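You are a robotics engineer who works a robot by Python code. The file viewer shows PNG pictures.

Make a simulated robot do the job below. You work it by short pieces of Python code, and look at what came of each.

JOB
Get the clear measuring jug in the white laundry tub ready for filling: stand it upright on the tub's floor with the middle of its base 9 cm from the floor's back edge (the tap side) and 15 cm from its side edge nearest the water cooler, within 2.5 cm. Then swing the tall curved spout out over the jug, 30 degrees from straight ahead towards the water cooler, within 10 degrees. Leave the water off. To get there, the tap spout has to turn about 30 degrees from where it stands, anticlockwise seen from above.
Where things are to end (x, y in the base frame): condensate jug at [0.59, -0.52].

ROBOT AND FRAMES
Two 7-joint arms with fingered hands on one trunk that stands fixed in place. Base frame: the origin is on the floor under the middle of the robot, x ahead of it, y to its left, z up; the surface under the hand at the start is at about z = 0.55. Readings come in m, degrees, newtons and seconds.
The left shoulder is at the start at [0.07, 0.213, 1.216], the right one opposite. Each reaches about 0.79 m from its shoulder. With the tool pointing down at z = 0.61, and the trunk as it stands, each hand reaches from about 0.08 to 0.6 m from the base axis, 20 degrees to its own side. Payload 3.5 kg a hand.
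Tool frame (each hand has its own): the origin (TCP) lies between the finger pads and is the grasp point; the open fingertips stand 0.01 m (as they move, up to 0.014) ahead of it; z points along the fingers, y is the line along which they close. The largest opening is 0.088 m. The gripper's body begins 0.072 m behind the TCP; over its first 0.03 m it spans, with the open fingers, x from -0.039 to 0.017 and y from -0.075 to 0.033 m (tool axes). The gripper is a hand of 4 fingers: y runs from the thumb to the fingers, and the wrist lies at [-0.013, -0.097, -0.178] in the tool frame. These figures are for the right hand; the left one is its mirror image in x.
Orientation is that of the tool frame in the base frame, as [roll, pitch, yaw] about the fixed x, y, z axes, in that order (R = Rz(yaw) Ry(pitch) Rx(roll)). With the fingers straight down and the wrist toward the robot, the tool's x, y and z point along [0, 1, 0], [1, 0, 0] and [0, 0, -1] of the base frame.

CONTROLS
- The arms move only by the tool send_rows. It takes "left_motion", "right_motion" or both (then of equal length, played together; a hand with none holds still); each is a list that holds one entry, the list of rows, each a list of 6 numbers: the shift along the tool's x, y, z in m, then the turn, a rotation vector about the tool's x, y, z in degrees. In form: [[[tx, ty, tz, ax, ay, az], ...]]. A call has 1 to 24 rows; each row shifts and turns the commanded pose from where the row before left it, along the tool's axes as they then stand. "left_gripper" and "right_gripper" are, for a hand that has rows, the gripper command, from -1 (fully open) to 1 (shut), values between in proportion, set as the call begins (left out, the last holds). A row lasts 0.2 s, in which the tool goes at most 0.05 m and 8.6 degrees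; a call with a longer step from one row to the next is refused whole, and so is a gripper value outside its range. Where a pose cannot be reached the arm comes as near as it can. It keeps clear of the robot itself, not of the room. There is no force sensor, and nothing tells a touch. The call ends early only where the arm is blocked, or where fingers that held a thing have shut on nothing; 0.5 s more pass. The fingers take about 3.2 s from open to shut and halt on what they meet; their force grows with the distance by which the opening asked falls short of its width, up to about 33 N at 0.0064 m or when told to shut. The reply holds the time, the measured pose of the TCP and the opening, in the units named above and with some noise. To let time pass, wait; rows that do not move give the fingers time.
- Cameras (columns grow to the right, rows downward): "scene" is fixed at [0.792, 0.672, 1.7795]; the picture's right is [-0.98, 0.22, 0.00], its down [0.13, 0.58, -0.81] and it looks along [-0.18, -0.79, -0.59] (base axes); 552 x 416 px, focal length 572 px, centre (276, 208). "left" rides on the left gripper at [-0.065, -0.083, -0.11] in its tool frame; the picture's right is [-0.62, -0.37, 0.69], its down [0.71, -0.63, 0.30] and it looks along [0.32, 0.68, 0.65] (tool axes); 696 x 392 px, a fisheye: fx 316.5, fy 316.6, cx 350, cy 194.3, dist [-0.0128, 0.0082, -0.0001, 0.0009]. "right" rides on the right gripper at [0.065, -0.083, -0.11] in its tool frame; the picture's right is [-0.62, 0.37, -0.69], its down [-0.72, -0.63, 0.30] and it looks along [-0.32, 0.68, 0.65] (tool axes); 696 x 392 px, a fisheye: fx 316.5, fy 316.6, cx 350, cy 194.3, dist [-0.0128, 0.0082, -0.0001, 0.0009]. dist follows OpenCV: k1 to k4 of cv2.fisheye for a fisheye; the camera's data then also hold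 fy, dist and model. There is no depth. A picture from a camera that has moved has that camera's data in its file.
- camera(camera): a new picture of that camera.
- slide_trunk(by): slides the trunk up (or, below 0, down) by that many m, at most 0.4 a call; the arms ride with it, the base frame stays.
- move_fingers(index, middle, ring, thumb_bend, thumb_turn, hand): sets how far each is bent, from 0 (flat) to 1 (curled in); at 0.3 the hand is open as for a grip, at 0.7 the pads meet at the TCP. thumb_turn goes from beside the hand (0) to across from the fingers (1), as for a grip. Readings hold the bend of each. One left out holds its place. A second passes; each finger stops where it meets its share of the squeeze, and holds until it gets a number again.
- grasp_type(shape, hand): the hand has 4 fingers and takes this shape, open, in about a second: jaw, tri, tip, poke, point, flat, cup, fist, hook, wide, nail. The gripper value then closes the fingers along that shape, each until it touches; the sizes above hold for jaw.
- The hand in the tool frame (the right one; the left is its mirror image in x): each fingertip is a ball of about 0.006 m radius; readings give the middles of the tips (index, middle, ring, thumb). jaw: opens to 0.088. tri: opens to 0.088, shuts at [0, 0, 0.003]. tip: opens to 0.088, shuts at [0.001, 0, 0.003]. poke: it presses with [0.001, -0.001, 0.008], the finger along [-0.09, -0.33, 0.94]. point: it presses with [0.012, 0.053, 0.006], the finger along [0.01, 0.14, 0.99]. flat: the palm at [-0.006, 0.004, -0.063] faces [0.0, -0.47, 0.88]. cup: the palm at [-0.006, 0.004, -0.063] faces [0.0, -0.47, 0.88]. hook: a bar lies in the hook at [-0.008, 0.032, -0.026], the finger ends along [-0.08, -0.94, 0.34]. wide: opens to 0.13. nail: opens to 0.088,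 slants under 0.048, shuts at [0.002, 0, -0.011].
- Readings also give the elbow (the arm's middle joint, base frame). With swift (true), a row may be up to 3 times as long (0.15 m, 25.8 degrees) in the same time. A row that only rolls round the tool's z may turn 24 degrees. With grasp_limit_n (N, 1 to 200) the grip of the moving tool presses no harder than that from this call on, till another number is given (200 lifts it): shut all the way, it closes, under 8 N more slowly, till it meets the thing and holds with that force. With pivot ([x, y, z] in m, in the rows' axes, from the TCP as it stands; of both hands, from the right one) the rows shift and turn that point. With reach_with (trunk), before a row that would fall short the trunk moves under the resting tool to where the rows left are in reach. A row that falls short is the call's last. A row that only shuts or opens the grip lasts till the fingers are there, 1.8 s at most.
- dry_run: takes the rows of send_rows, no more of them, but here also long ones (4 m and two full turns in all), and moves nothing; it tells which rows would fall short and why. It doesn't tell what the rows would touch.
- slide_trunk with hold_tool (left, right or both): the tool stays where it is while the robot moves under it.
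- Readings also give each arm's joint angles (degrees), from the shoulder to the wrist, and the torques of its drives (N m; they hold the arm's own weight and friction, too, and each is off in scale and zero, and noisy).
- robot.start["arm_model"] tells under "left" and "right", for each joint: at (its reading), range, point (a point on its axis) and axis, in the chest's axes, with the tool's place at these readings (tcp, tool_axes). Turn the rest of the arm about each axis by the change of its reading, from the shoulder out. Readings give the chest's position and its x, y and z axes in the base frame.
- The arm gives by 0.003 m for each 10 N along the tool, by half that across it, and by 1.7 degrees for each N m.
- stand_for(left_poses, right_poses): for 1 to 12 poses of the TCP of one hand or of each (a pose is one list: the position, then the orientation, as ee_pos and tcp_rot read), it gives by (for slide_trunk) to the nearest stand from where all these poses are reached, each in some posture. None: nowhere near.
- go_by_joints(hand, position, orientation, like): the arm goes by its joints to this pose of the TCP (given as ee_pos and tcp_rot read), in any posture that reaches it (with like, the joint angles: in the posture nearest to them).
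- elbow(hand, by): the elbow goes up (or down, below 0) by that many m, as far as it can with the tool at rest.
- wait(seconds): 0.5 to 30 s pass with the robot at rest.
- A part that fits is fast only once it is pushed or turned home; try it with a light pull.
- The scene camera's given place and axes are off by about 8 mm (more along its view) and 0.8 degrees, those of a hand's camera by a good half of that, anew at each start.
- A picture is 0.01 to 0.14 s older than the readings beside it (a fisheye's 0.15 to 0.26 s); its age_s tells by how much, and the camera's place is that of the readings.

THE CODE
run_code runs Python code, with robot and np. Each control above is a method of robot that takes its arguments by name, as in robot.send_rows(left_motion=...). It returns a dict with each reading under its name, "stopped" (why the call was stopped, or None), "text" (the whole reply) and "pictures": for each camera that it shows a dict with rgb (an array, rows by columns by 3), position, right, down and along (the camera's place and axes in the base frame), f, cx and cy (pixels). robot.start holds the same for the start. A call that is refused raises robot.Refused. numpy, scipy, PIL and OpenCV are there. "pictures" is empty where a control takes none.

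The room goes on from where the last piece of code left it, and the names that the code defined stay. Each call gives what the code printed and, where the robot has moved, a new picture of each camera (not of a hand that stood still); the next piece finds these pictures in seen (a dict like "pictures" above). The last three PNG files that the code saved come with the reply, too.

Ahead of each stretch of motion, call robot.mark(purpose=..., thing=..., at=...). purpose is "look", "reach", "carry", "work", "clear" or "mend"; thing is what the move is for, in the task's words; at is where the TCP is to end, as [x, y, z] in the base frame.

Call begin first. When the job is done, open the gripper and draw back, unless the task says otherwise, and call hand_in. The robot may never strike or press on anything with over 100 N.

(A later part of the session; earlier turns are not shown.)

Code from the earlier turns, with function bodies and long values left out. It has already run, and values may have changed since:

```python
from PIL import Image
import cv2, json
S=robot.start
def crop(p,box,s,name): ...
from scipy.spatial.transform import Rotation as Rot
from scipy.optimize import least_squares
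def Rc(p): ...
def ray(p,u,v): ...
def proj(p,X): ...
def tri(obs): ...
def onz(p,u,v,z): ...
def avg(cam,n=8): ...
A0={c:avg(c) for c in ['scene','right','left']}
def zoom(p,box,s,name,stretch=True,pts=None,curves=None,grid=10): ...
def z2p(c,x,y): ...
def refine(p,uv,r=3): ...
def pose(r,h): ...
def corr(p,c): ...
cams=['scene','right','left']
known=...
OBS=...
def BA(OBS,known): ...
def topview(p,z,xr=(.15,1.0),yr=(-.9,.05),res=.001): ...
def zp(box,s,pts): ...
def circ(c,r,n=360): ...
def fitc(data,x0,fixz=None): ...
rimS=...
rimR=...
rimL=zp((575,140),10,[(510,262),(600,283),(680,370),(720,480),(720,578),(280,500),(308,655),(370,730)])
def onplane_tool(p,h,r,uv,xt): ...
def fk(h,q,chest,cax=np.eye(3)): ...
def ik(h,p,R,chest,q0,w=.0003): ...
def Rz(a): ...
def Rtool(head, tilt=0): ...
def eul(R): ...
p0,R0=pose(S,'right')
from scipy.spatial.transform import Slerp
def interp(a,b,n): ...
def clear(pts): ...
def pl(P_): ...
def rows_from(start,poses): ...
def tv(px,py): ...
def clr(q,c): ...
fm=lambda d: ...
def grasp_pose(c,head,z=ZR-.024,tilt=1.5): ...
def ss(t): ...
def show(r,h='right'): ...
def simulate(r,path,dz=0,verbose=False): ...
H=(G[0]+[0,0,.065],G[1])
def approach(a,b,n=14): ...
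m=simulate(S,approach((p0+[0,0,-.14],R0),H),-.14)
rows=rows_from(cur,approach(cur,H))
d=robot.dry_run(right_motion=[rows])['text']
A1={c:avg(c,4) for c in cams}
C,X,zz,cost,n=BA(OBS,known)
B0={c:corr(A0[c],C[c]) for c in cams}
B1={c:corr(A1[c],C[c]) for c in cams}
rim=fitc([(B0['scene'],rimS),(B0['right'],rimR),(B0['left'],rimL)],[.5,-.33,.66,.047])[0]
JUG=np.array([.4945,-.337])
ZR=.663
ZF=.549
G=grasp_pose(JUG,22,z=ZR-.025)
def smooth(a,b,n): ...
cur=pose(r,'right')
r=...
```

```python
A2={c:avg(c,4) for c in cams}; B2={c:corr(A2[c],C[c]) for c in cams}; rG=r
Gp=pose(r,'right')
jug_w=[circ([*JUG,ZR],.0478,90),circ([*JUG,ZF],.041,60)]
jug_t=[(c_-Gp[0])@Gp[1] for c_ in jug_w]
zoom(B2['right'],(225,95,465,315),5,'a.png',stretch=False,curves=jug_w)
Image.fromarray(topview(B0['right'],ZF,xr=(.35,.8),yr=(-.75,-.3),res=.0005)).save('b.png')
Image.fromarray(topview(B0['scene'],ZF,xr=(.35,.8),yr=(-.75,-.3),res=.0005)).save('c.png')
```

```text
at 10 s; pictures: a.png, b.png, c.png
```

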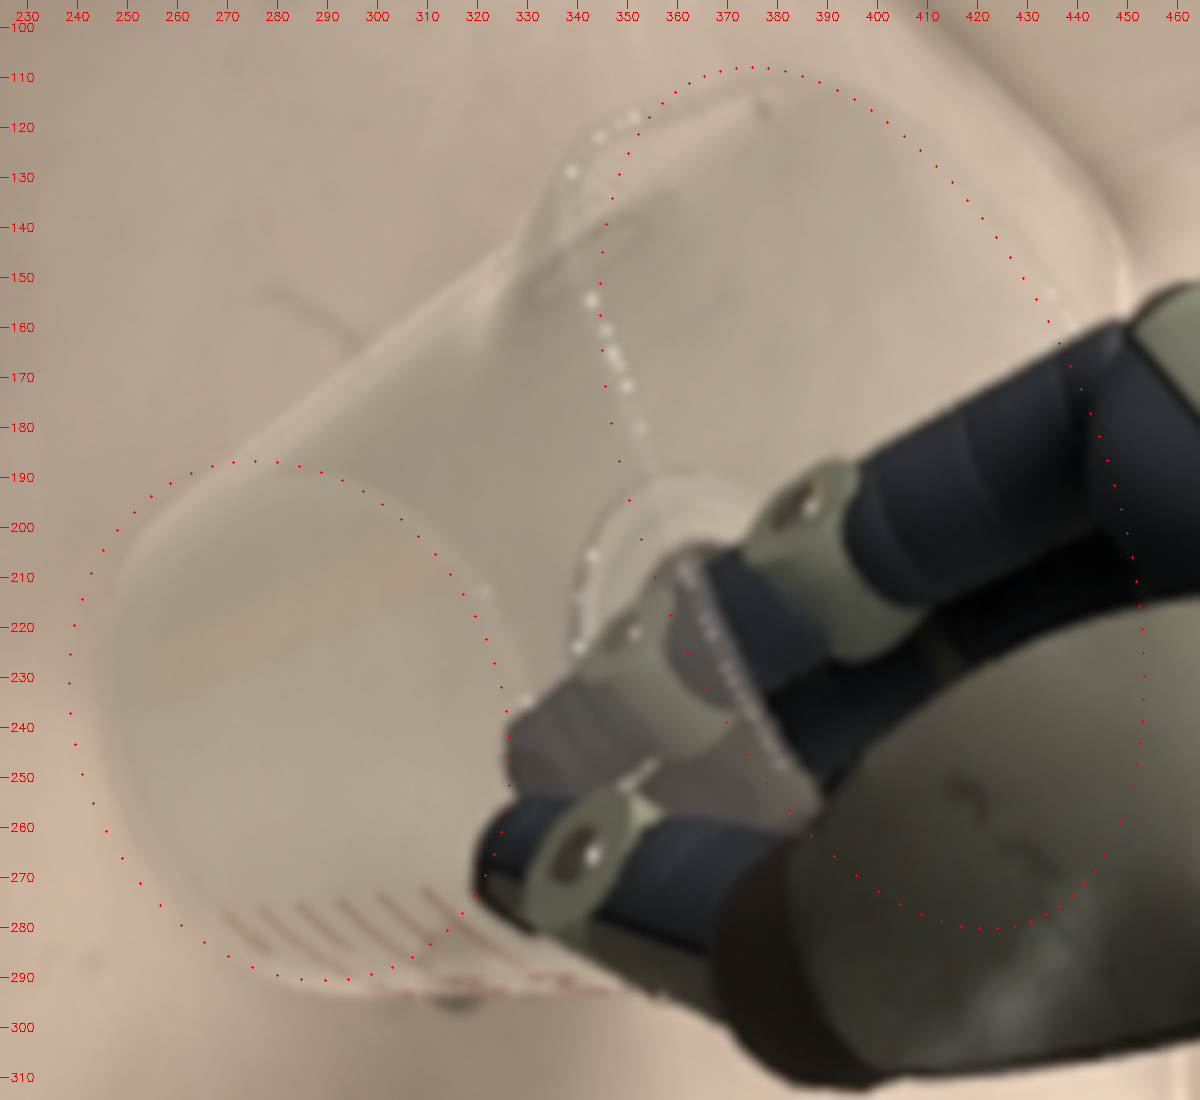

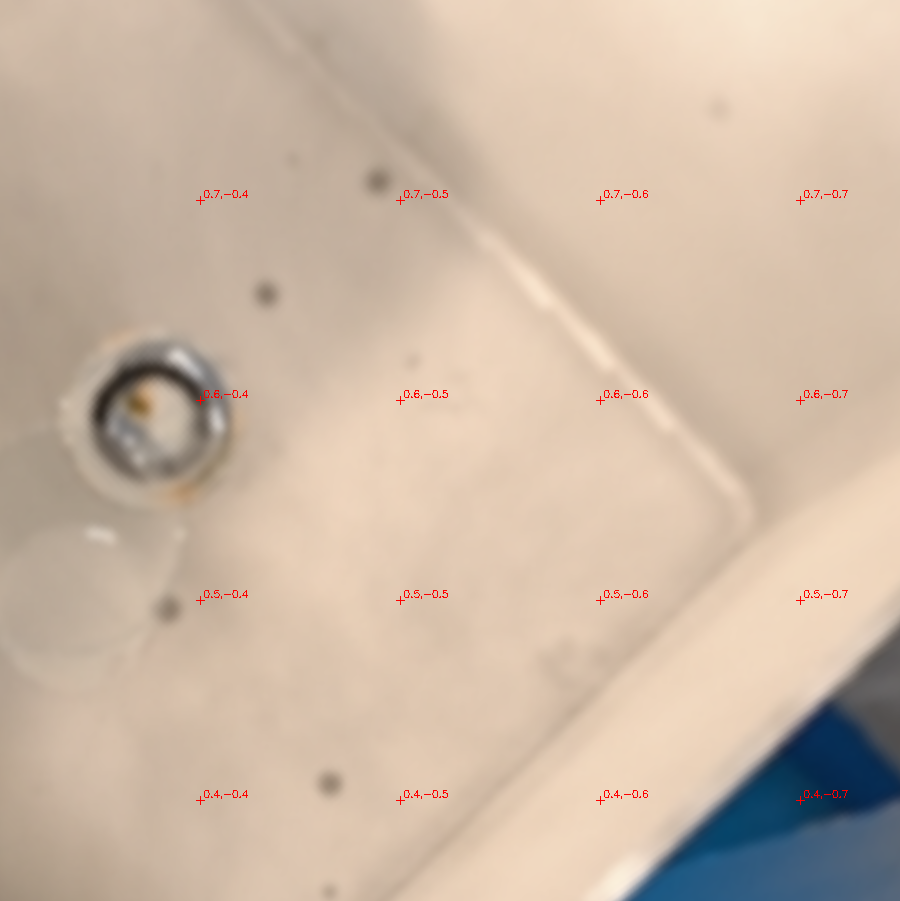

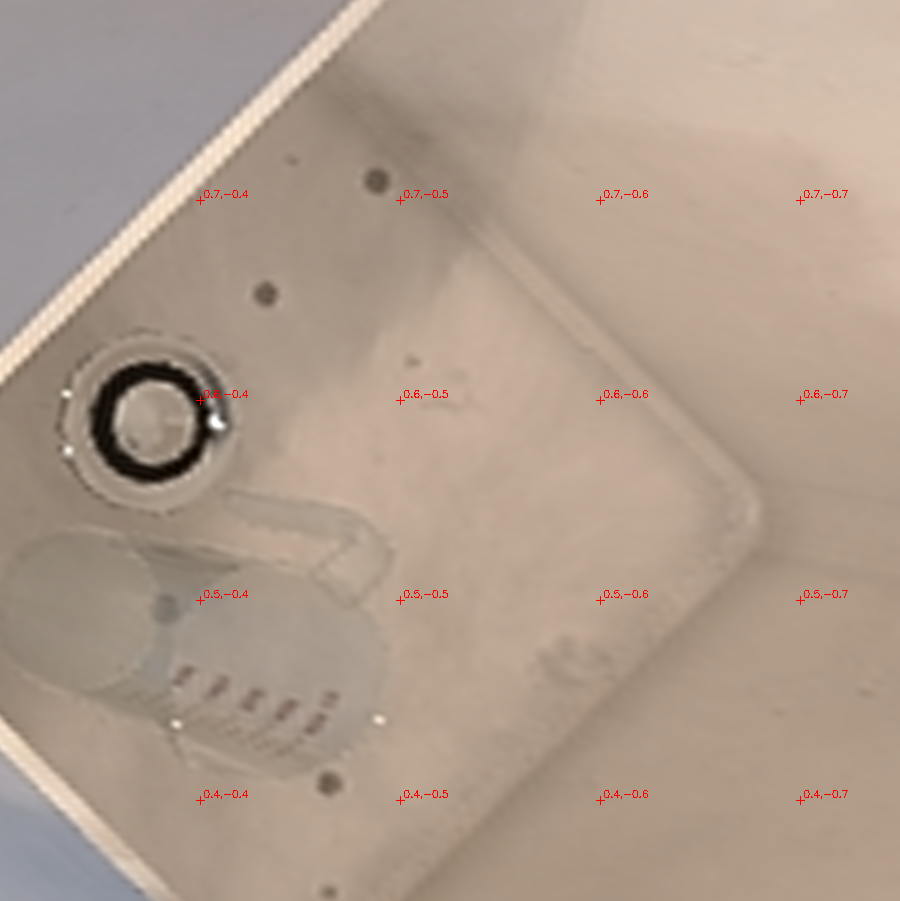

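```python
TGT=np.array([.586,-.517]); JG=np.array([.4975,-.3365])
def carry_pose(cxy,dyaw,dz):
    return np.r_[cxy,0]+Rz(dyaw)@(Gp[0]-np.r_[JG,0])+[0,0,dz], Rz(dyaw)@Gp[1]
path=[]; n=16
for t in np.linspace(0,1,n+1)[1:]:
    s=ss((t-.2)/.8); dz=.045*ss(t/.35)-.02*ss((t-.65)/.35)
    path.append(carry_pose(JG+(TGT-JG)*s,-45*s,dz))
T=carry_pose(TGT,-45,0)
m=simulate(r,path+[T]); print(m,T[0])
d=robot.dry_run(right_motion=[rows_from(Gp,path+[T])])['text']; print(d)
assert min(m.values())>.015 and d.startswith('every row')
robot.mark(purpose='carry',thing='clear measuring jug',at=[float(x) for x in T[0]])
r=robot.send_rows(right_motion=[rows_from(Gp,path)]); show(r)
A3={c:avg(c,4) for c in cams}; B3={c:corr(A3[c],C[c]) for c in cams}
p,R=pose(r,'right'); cv=[c_@R.T+p for c_ in jug_t]
zoom(B3['right'],(225,95,465,315),5,'a.png',stretch=False,curves=cv)
zoom(B3['scene'],(215,235,315,325),10,'b.png',stretch=False,curves=cv)
```

```text
{'cam': 0.021, 'wrist': 0.049, 'fore': 0.026, 'upper': 0.146} [ 0.5442807  -0.49239268  0.6368    ]
every row is in reach
right fingertips at the last pose, as now bent (base frame): [[0.551, -0.494, 0.635], [0.546, -0.504, 0.636], [0.544, -0.518, 0.639], [0.541, -0.492, 0.636]]
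None 13.2 [0.5452, -0.4949, 0.6631] [178.7, -0.2, 67.1] open 0.0 q [97.8, 24.9, -20.9, 71.7, -16.9, 14.0, 3.6] elbow [0.3337, -0.3438, 1.0858] chest [0.0045, -0.0023, 1.0761]
  bend [0.68, 0.7, 0.69, 0.72, 1.0] tips [[0.005, 0.0071, 0.004], [-0.0092, 0.0052, 0.0025], [-0.023, 0.0065, 0.0], [-0.0008, -0.0041, 0.0022]] tq [17.61, 0.19, -1.64, -3.42, 0.11, 0.98, 0.01]
   {'cam': 0.166, 'wrist': 0.065, 'fore': 0.068, 'upper': 0.169}
at 13 s; pictures: scene, right, a.png, b.png
```

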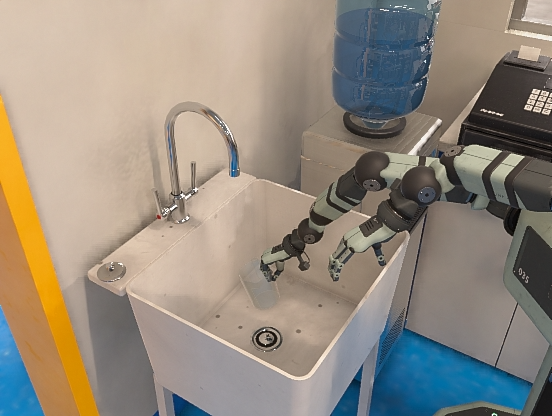

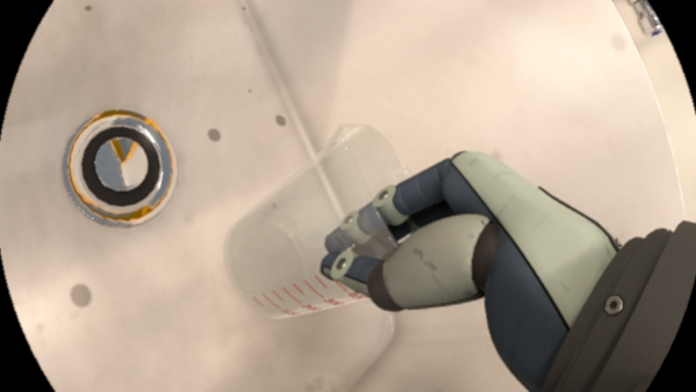

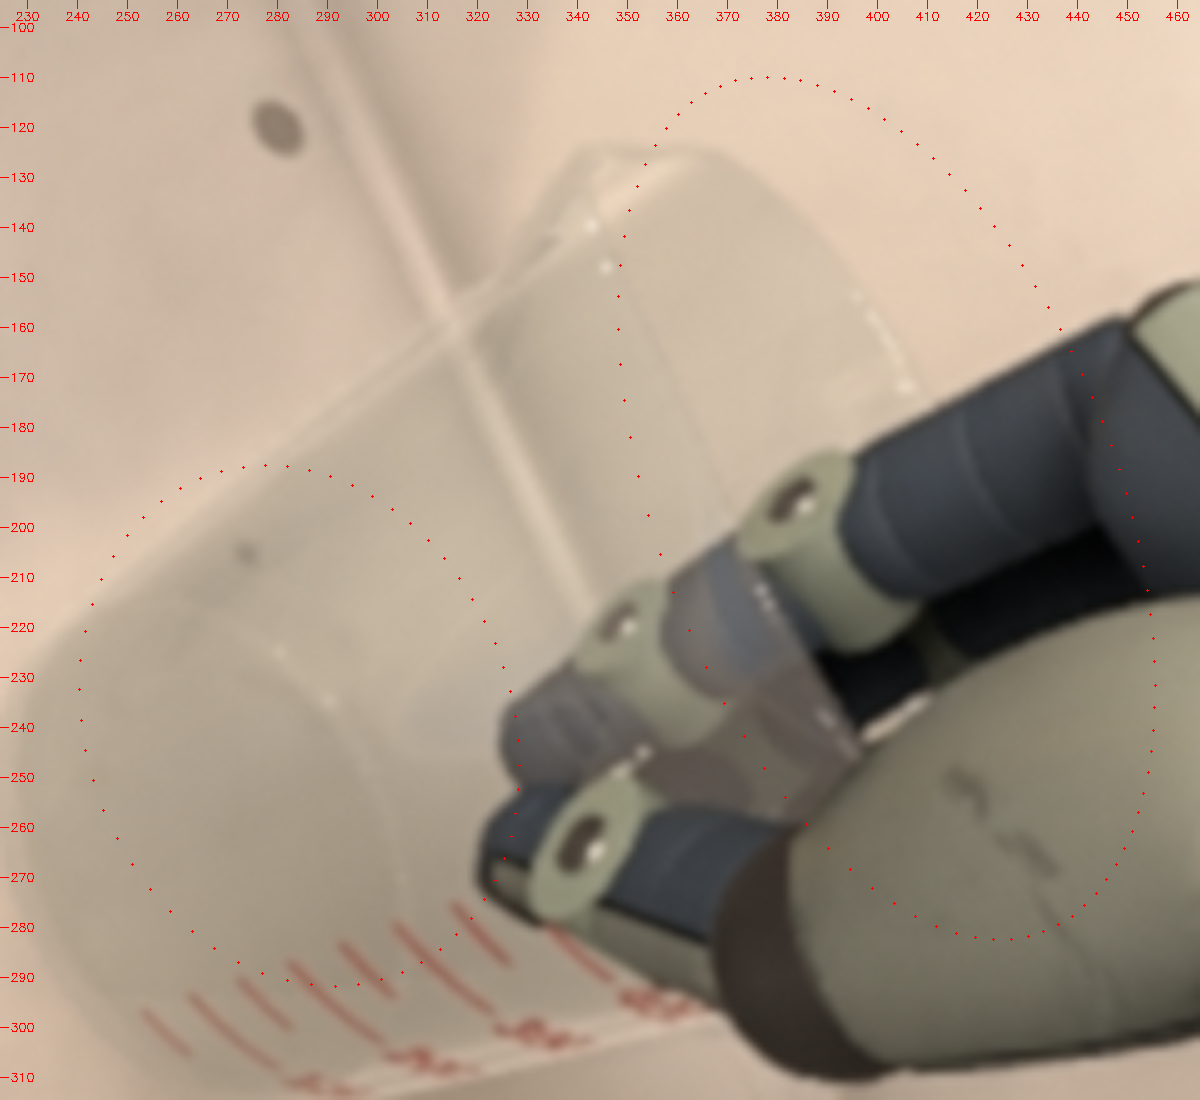

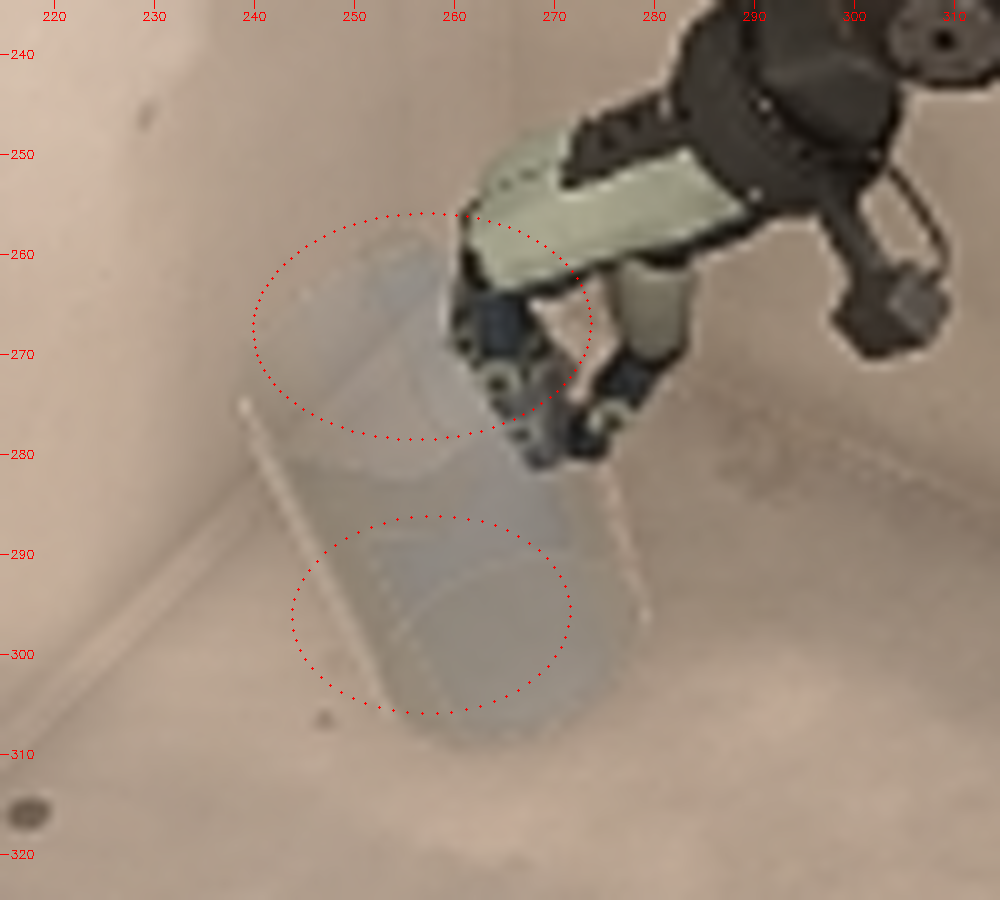

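```python
bR=(225,95); bS=(215,235)
data=[(B3['right'],'rim',zp(bR,5,[(715,150),(790,205),(857,296),(906,386),(640,340),(762,590),(828,718)])),
(B3['right'],'base',zp(bR,5,[(5,740),(20,670),(40,890),(110,1000),(220,1085)])),
(B3['right'],'in',zp(bR,5,[(280,652),(328,700),(385,810),(405,900)])),
(B3['scene'],'rim',zp(bS,10,[(240,390),(270,320),(340,255),(410,232)])),
(B3['scene'],'base',zp(bS,10,[(390,710),(480,745),(580,712),(648,620)])),
(B3['scene'],'in',zp(bS,10,[(400,630),(450,585),(520,562)]))]
def jugcirc(x,n=720):
    R=Rot.from_rotvec([x[3],x[4],0]).as_matrix()
    return {k:circ([0,0,h],r_,n)@R.T+x[:3] for k,h,r_ in [('rim',.115,.0475),('base',0,.0408),('in',.003,.039)]},R
def fitjug(data,x0):
    def res(x):
        cc,_=jugcirc(x); out=[]
        for p_,k,uv in data:
            q=proj(p_,cc[k]).astype(np.float32)
            out+=[cv2.pointPolygonTest(q.reshape(-1,1,2),(float(u),float(v)),True) for u,v in uv]
        return np.array(out)
    s=least_squares(lambda y:res(x0+(y-1)),np.ones(5),diff_step=1e-4); return x0+s.x-1,s.fun
xj,e=fitjug(data,np.array([.56,-.505,.565,.1,.25])); print(xj,e.round(1))
cc,Rj=jugcirc(xj,80); print('axis',Rj[:,2],np.degrees(np.arccos(Rj[2,2])),np.degrees(np.arctan2(Rj[1,2],Rj[0,2])),'lowest',cc['base'][:,2].min())
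zoom(B3['right'],(210,105,450,330),5,'a.png',stretch=False,curves=list(cc.values()))
zoom(B3['scene'],(215,235,315,325),10,'b.png',stretch=False,curves=list(cc.values()))
cur=pose(r,'right')
T=(np.r_[TGT,ZF]+Rj.T@(cur[0]-xj[:3]),Rj.T@cur[1]); print(T[0],eul(T[1]))
print(simulate(r,smooth(cur,T,6),verbose=True))
```

```text
[ 0.56623384 -0.51086618  0.56213485  0.14150136  0.2511903 ] [-1.5 -2.1 -0.4  1.6 -1.3  1.1 -1.5  0.7  0.2  2.5  2.1 -0.7  1.2  0.8
  1.2  0.7  1.6  0.7 -1.2 -1.6  1.4 -0.1 -0.9 -1.9  1.5  1.1  0.9]
axis [ 0.24772495 -0.13954924  0.95872747] 16.518603133153558 -29.39357600224546 lowest 0.5505421618840781
[ 0.54089536 -0.48747418  0.63835939] [162.28337152   1.65081877  66.89069744]
[ 0.545 -0.494  0.661] [ 97.  25. -20.  71. -17.  16.   4.] 0.0 [[0.34, -0.35, 1.08], [0.42, -0.45, 0.9], [0.44, -0.47, 0.83]] {'cam': 0.163, 'wrist': 0.062, 'fore': 0.063, 'upper': 0.165}
[ 0.544 -0.493  0.657] [ 96.  25. -20.  73. -16.  21.   3.] 0.0 [[0.34, -0.35, 1.08], [0.41, -0.45, 0.89], [0.43, -0.46, 0.82]] {'cam': 0.161, 'wrist': 0.059, 'fore': 0.06, 'upper': 0.162}
[ 0.543 -0.491  0.651] [ 94.  25. -19.  75. -15.  28.   3.] 0.0 [[0.34, -0.34, 1.07], [0.4, -0.44, 0.88], [0.42, -0.45, 0.81]] {'cam': 0.154, 'wrist': 0.055, 'fore': 0.056, 'upper': 0.156}
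[ 0.542 -0.489  0.645] [ 92.  25. -17.  76. -14.  34.   3.] 0.0 [[0.34, -0.34, 1.06], [0.4, -0.43, 0.86], [0.41, -0.45, 0.8]] {'cam': 0.144, 'wrist': 0.051, 'fore': 0.053, 'upper': 0.149}
[ 0.541 -0.488  0.64 ] [ 91.  25. -16.  76. -13.  39.   3.] 0.0 [[0.34, -0.34, 1.05], [0.39, -0.43, 0.85], [0.41, -0.44, 0.78]] {'cam': 0.136, 'wrist': 0.048, 'fore': 0.052, 'upper': 0.143}
[ 0.541 -0.487  0.638] [ 90.  25. -15.  76. -12.  41.   3.] 0.0 [[0.34, -0.34, 1.05], [0.39, -0.43, 0.85], [0.4, -0.44, 0.78]] {'cam': 0.133, 'wrist': 0.047, 'fore': 0.051, 'upper': 0.14}
{'cam': 0.133, 'wrist': 0.047, 'fore': 0.051, 'upper': 0.14}
at 13 s; pictures: a.png, b.png
```

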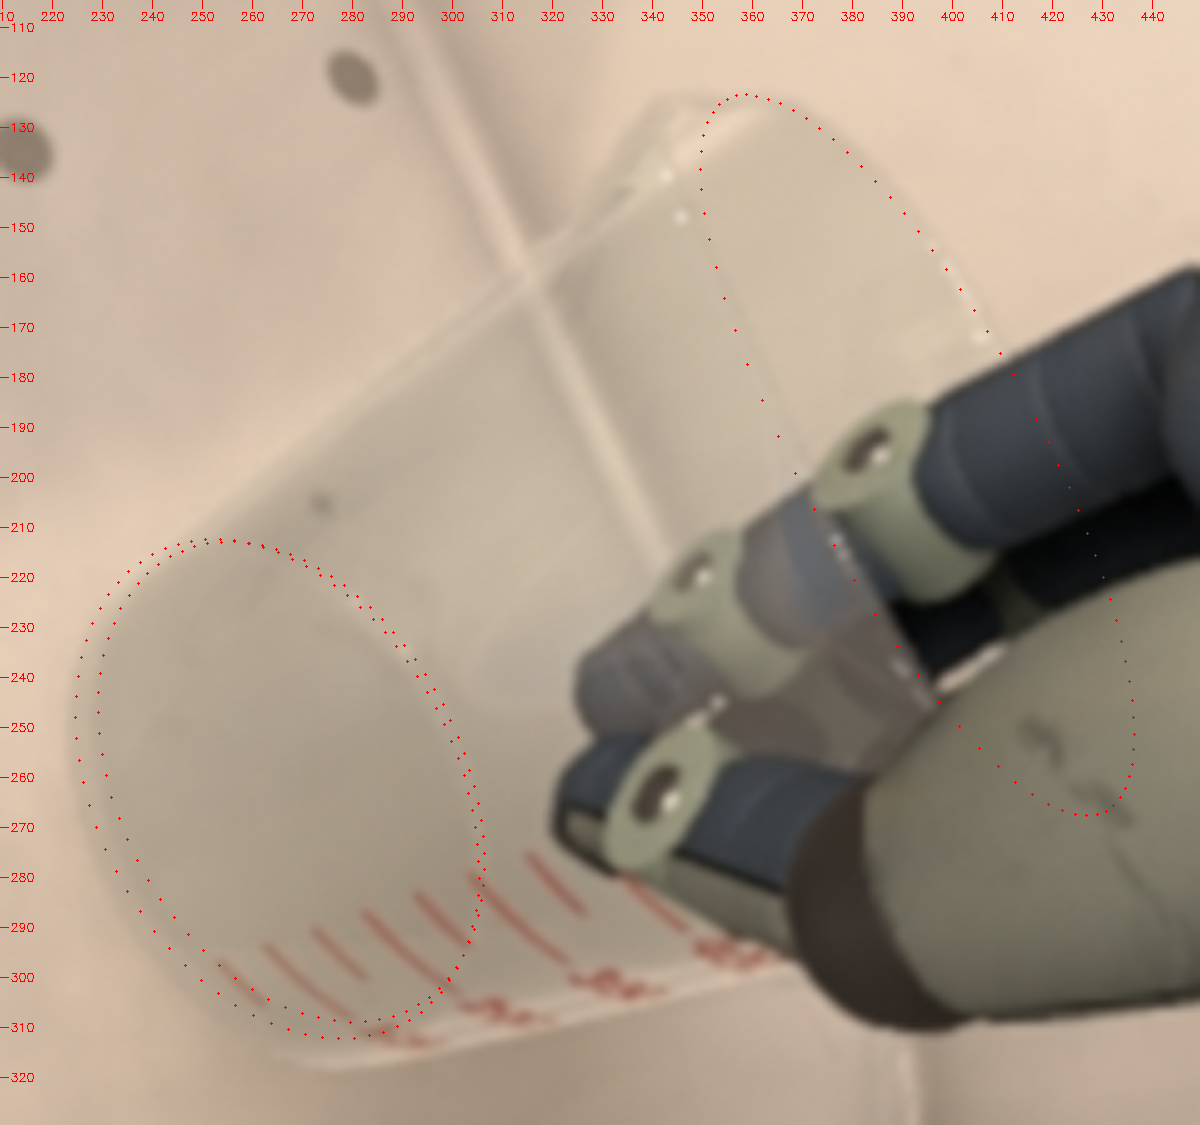

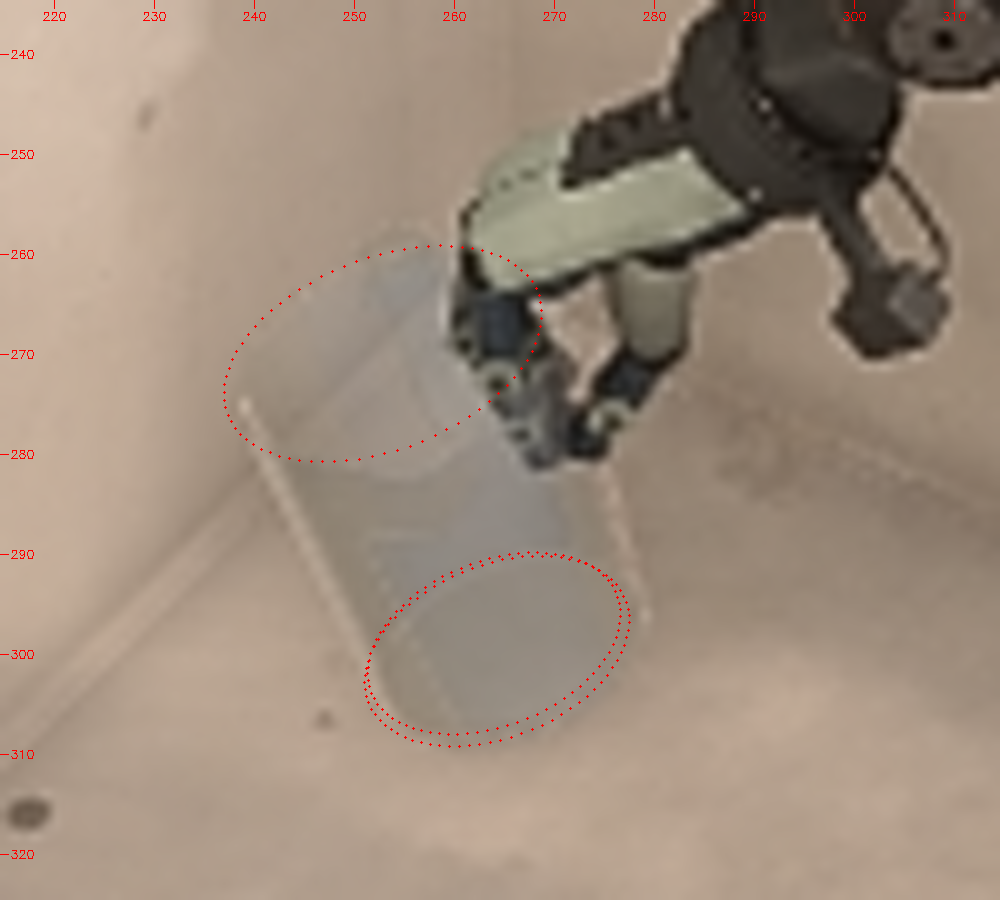

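```python
T=(np.array([.5425,-.4905,.637]),T[1])
sl=Slerp([0,1],Rot.from_matrix([cur[1],T[1]]))
path=[(cur[0]+(T[0]-cur[0])*ss((t-.15)/.85),sl(ss(t/.75)).as_matrix()) for t in np.linspace(0,1,11)[1:]]
d=robot.dry_run(right_motion=[rows_from(cur,path)])['text']; print(d); assert d.startswith('every row')
robot.mark(purpose='carry',thing='clear measuring jug',at=[float(x) for x in T[0]])
r=robot.send_rows(right_motion=[rows_from(cur,path)]); show(r)
A4={c:avg(c,4) for c in cams}; B4={c:corr(A4[c],C[c]) for c in cams}
cv=list(jugcirc(np.r_[TGT,ZF,0,0],80)[0].values())
zoom(B4['right'],(210,105,450,330),5,'a.png',stretch=False,curves=cv)
zoom(B4['scene'],(215,235,315,325),10,'b.png',stretch=False,curves=cv)
zoom(B4['left'],(600,55,696,155),10,'c.png',stretch=False,curves=cv)
```

```text
every row is in reach
right fingertips at the last pose, as now bent (base frame): [[0.552, -0.488, 0.635], [0.544, -0.5, 0.636], [0.54, -0.513, 0.639], [0.54, -0.489, 0.633]]
None 15.6 [0.5407, -0.4897, 0.6363] [162.0, 1.7, 66.8] open 0.0 q [90.3, 24.5, -15.6, 76.1, -12.0, 41.5, 2.5] elbow [0.3343, -0.3442, 1.0481] chest [0.0043, -0.0021, 1.0761]
  bend [0.68, 0.71, 0.7, 0.71, 1.0] tips [[0.005, 0.0071, 0.004], [-0.009, 0.005, 0.0016], [-0.0219, 0.0079, -0.0006], [0.0002, -0.0052, 0.0025]] tq [16.59, 0.63, -1.61, -2.26, 0.1, 1.13, -0.06]
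   {'cam': 0.135, 'wrist': 0.048, 'fore': 0.052, 'upper': 0.142}
at 16 s; pictures: scene, right, a.png, b.png, c.png
```

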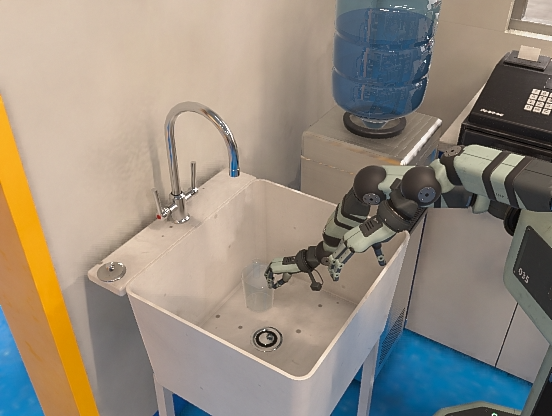

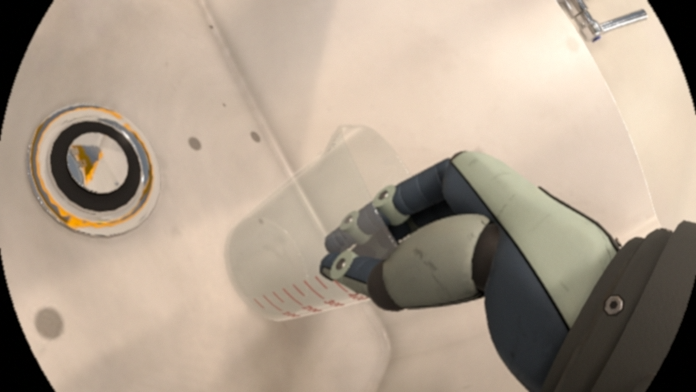

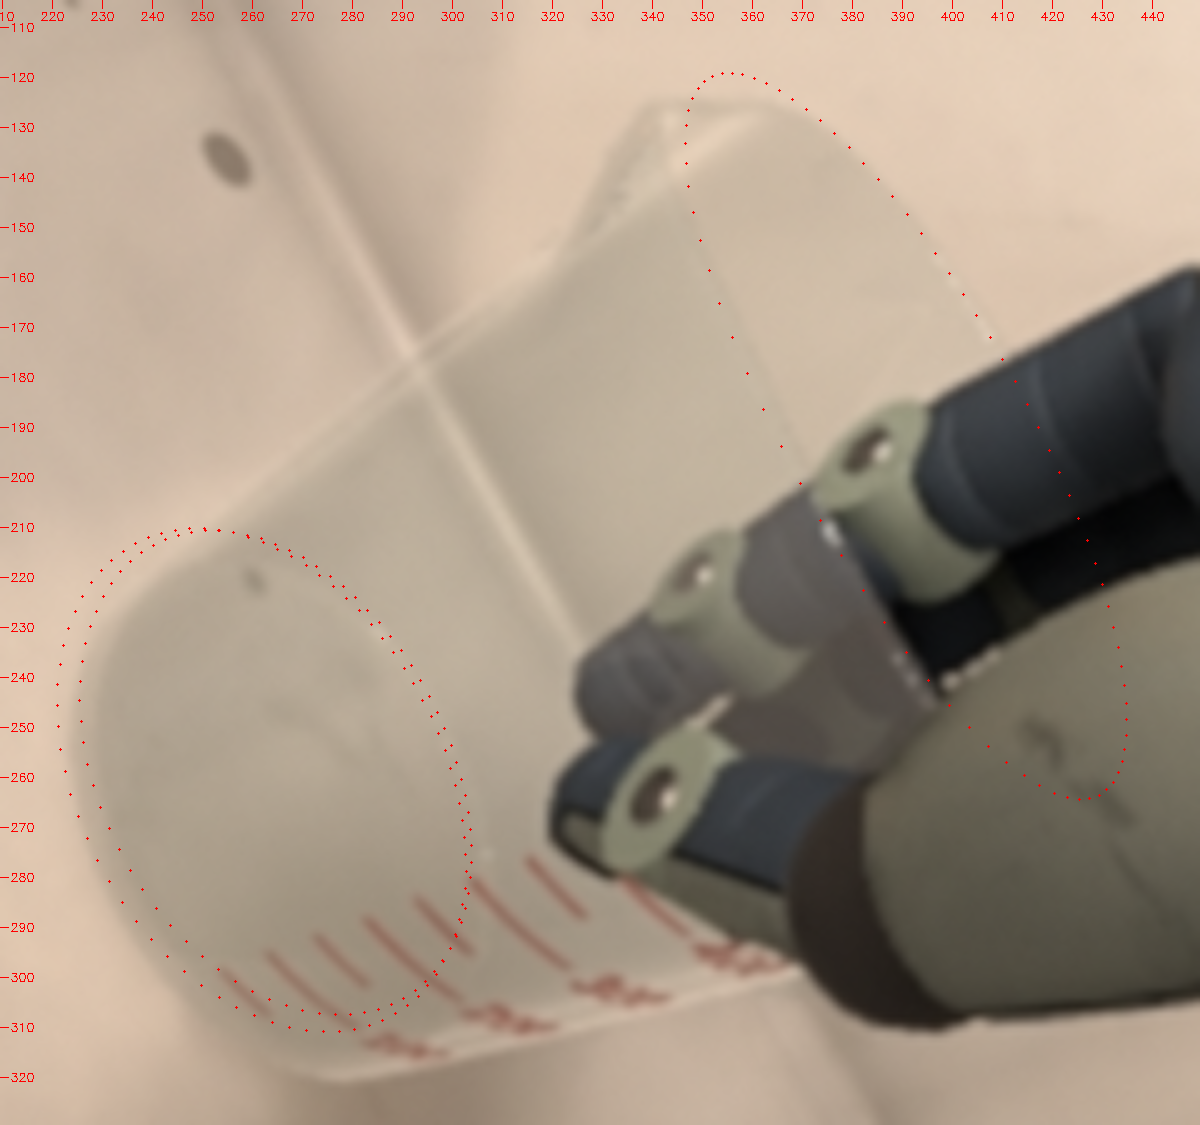

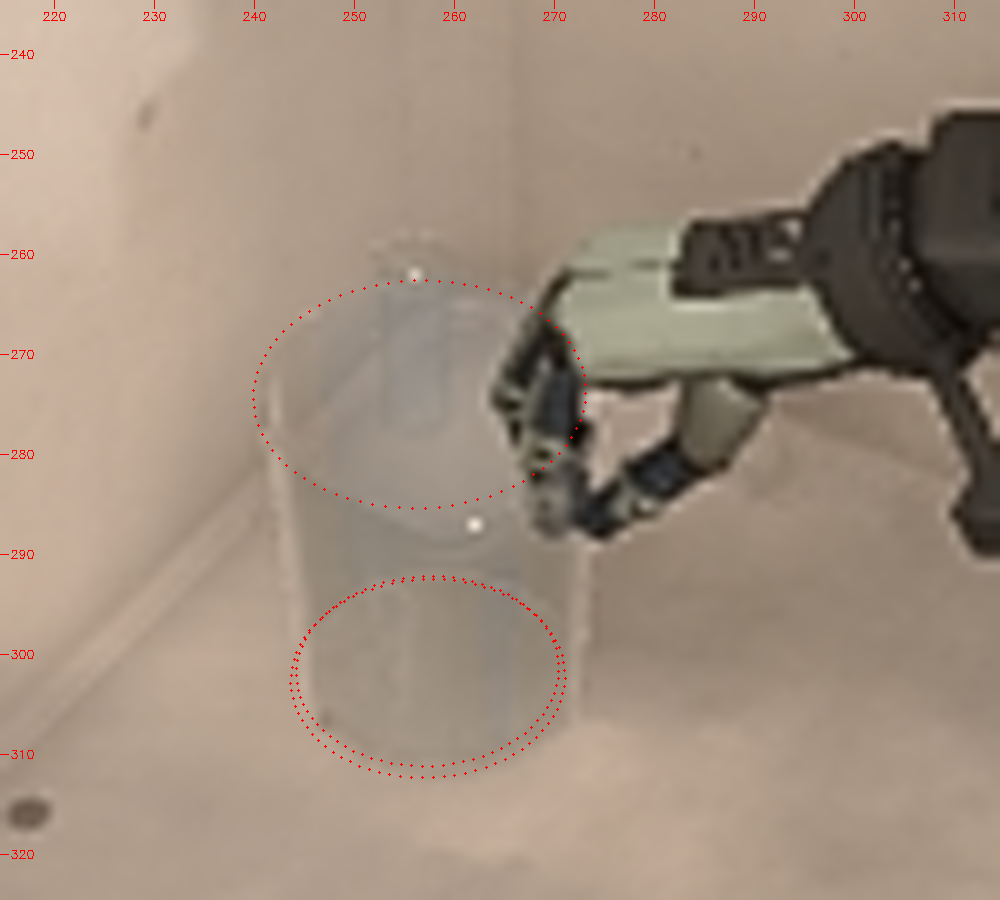

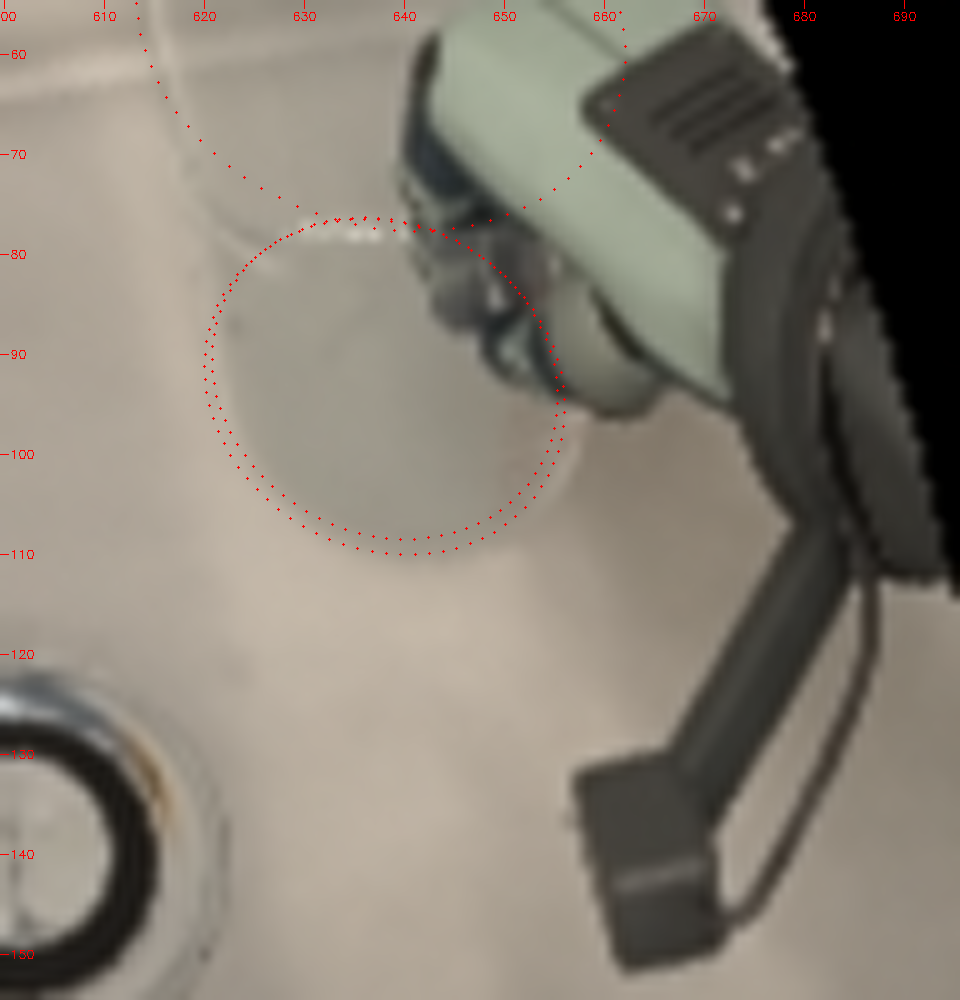

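```python
def spout(x,n=60):
    ax,ay,ang,L,zc=x; u=np.array([np.cos(np.radians(ang)),np.sin(np.radians(ang)),0]); o=np.array([ax,ay,0])
    a=[o+[0,0,z] for z in np.linspace(.86,zc,n)]
    a+=[o+u*L/2*(1-np.cos(t))+[0,0,zc+L/2*np.sin(t)] for t in np.linspace(0,np.pi,n)]
    a+=[o+u*L+[0,0,z] for z in np.linspace(zc,1.06,n//4)]
    return np.array(a)
def dline(q,uv):
    a=q[:-1];b=q[1:];ab=b-a;t=np.clip(((uv-a)*ab).sum(1)/((ab*ab).sum(1)+1e-12),0,1);dd=uv-(a+ab*t[:,None]);n_=np.linalg.norm(dd,axis=1);i=n_.argmin()
    return n_[i]*np.sign(ab[i,0]*dd[i,1]-ab[i,1]*dd[i,0])
spS=zp((140,90),8,[(291,820),(272,640),(250,450),(236,300),(262,195),(390,131),(520,172),(640,272),(725,420),(752,560),(756,660)])
spR=zp((310,75),6,[(205,345),(300,277),(450,205),(600,166),(750,156),(880,170),(955,255),(900,350),(750,432),(600,500)])
def fitsp(data,x0,free=range(5)):
    free=list(free)
    def full(y): x=np.array(x0,float); x[free]=y; return x
    s=least_squares(lambda y:np.array([dline(proj(p_,spout(full(y))),uv) for p_,U in data for uv in U]),np.array(x0,float)[free],x_scale=np.array([.01,.01,3,.01,.01])[free]); return full(s.x),s.fun.round(1)
SP,e=fitsp([(B0['scene'],spS),(B0['right'],spR)],[.78,-.57,135,.19,1.12]); print(SP,e)
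zoom(B0['scene'],(140,90,260,235),6,'a.png',stretch=False,curves=[spout(SP)])
AX=np.r_[SP[:2],0]
def sp_pose(ang,phi,head,roll=0,zoff=0):
    u=Rz(ang)@[1,0,0]; L=SP[3]
    p=AX+u*L/2*(1+np.cos(np.radians(phi)))+[0,0,SP[4]+L/2*np.sin(np.radians(phi))+zoff]
    tx=np.cos(np.radians(phi))*np.array([0,0,1.])-np.sin(np.radians(phi))*u   # along the tube
    tz=-np.cos(np.radians(phi))*u-np.sin(np.radians(phi))*np.array([0,0,1.])
    R=np.array([tx,np.cross(tz,tx),tz]).T
    return p,R@Rot.from_euler('x',head,degrees=True).as_matrix()@Rot.from_euler('z',roll,degrees=True).as_matrix()
cch=np.array(r['chest position'])
pL,RL,ptsL=fk('left',np.array(r['left_joint angles']),cch)
LA=np.vstack([np.linspace(ptsL[3],ptsL[4],10),np.linspace(ptsL[4],ptsL[5],5),np.linspace(ptsL[5],pL,10),pL+RL@[-.065,-.083,-.11]])
def body(q):
    p,R,pts=fk('right',q,cch); return np.vstack([np.linspace(pts[1],pts[3],10),np.linspace(pts[3],pts[4],10),np.linspace(pts[4],pts[5],5),np.linspace(pts[5],p,10),p+R@[.075,-.103,-.13]])
def others(q):
    b=body(q); return round(np.linalg.norm(b[:,None]-LA[None],axis=2).min(),3), round(np.linalg.norm(b[:,:2]-[.17,-.77],axis=1).min()-.135,3)
cur=pose(r,'right')
for phi in [0,25,45]:
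  for head in [10,30,50]:
    q=np.array(r['right_joint angles']); a=sp_pose(SP[2],phi,head); b=sp_pose(SP[2]+30,phi,head)
    for p,R in interp(cur,a,15): q,e=ik('right',p,R,cch,q)
    print(phi,head,q.round(0),round(e,3),fk('right',q,cch)[2][3].round(2),others(q),end=' | ')
    for p,R in interp(a,b,5): q,e=ik('right',p,R,cch,q)
    print(q.round(0),round(e,3),fk('right',q,cch)[2][3].round(2),others(q), round(np.degrees(Rot.from_matrix(cur[1].T@a[1]).magnitude())))
```

```text
[  0.78057994  -0.57300989 133.89983653   0.194228     1.11113387] [-0.4  0.1  0.3  0.4  0.   0.5  0.5 -0.   0.  -0.1  0.1 -0.5  1.   0.1
 -0.4 -0.9  0.7  0.7  0.5 -0.4 -0.2]
0 10 [ 91.  44.  94.  80.   5. 109.   0.] 0.0 [ 0.3  -0.4   1.08] (np.float64(0.19), np.float64(0.261)) | [ 83.  80. 103. 105.   8.  68.   2.] 0.0 [ 0.15 -0.5   1.07] (np.float64(0.262), np.float64(0.136)) 118
0 30 [ 88.  56. 105.  94.  37.  91.  23.] 0.0 [ 0.26 -0.44  1.08] (np.float64(0.19), np.float64(0.207)) | [102.  89.  83. 102.   6.  36.   2.] 0.0 [ 0.11 -0.51  1.08] (np.float64(0.304), np.float64(0.133)) 108
0 50 [141.  52.  30. 101.  29.  59.  55.] 0.0 [ 0.21 -0.44  1.21] (np.float64(0.206), np.float64(0.2)) | [170.  67. -16.  89. -24.   6.  23.] 0.0 [ 0.12 -0.49  1.18] (np.float64(0.324), np.float64(0.125)) 100
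25 10 [121.   3.  19.  31.  84.  -5.  74.] 0.001 [ 0.34 -0.22  1.21] (np.float64(0.082), np.float64(0.42)) | [158.  40.  16.  87.  53.  18.  60.] 0.0 [ 0.18 -0.4   1.28] (np.float64(0.248), np.float64(0.238)) 113
25 30 [141.  22.  29.  71.  69.  11.  83.] 0.0 [ 0.27 -0.31  1.28] (np.float64(0.169), np.float64(0.333)) | [167.  56.  15.  86.  38.   7.  39.] 0.0 [ 0.14 -0.45  1.24] (np.float64(0.317), np.float64(0.182)) 106
25 50 [156.  28.   9.  88.  36.   8.  83.] 0.0 [ 0.21 -0.35  1.31] (np.float64(0.21), np.float64(0.29)) | [168.  52.  -6.  77.   5. -19.  43.] 0.0 [ 0.14 -0.45  1.25] (np.float64(0.317), np.float64(0.157)) 102
45 10 [116.   4. -51.  12.   4. -85. 124.] 0.017 [ 0.34 -0.26  1.19] (np.float64(0.113), np.float64(0.399)) | [141.   1. -51.  63. -16. -36. 102.] 0.0 [ 0.27 -0.24  1.29] (np.float64(0.175), np.float64(0.332)) 111
45 30 [131.   7.  -6.  33.  54. -50.  74.] 0.001 [ 0.31 -0.25  1.25] (np.float64(0.145), np.float64(0.4)) | [151.  30.  -0.  54.  32. -39.  49.] 0.0 [ 0.22 -0.36  1.29] (np.float64(0.268), np.float64(0.266)) 108
45 50 [148.  22.   5.  59.  35. -33.  80.] 0.0 [ 0.24 -0.32  1.3 ] (np.float64(0.237), np.float64(0.321)) | [146.  39.   1.  41.  12. -57.  53.] 0.0 [ 0.22 -0.4   1.25] (np.float64(0.277), np.float64(0.207)) 107
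at 16 s; pictures: a.png
```

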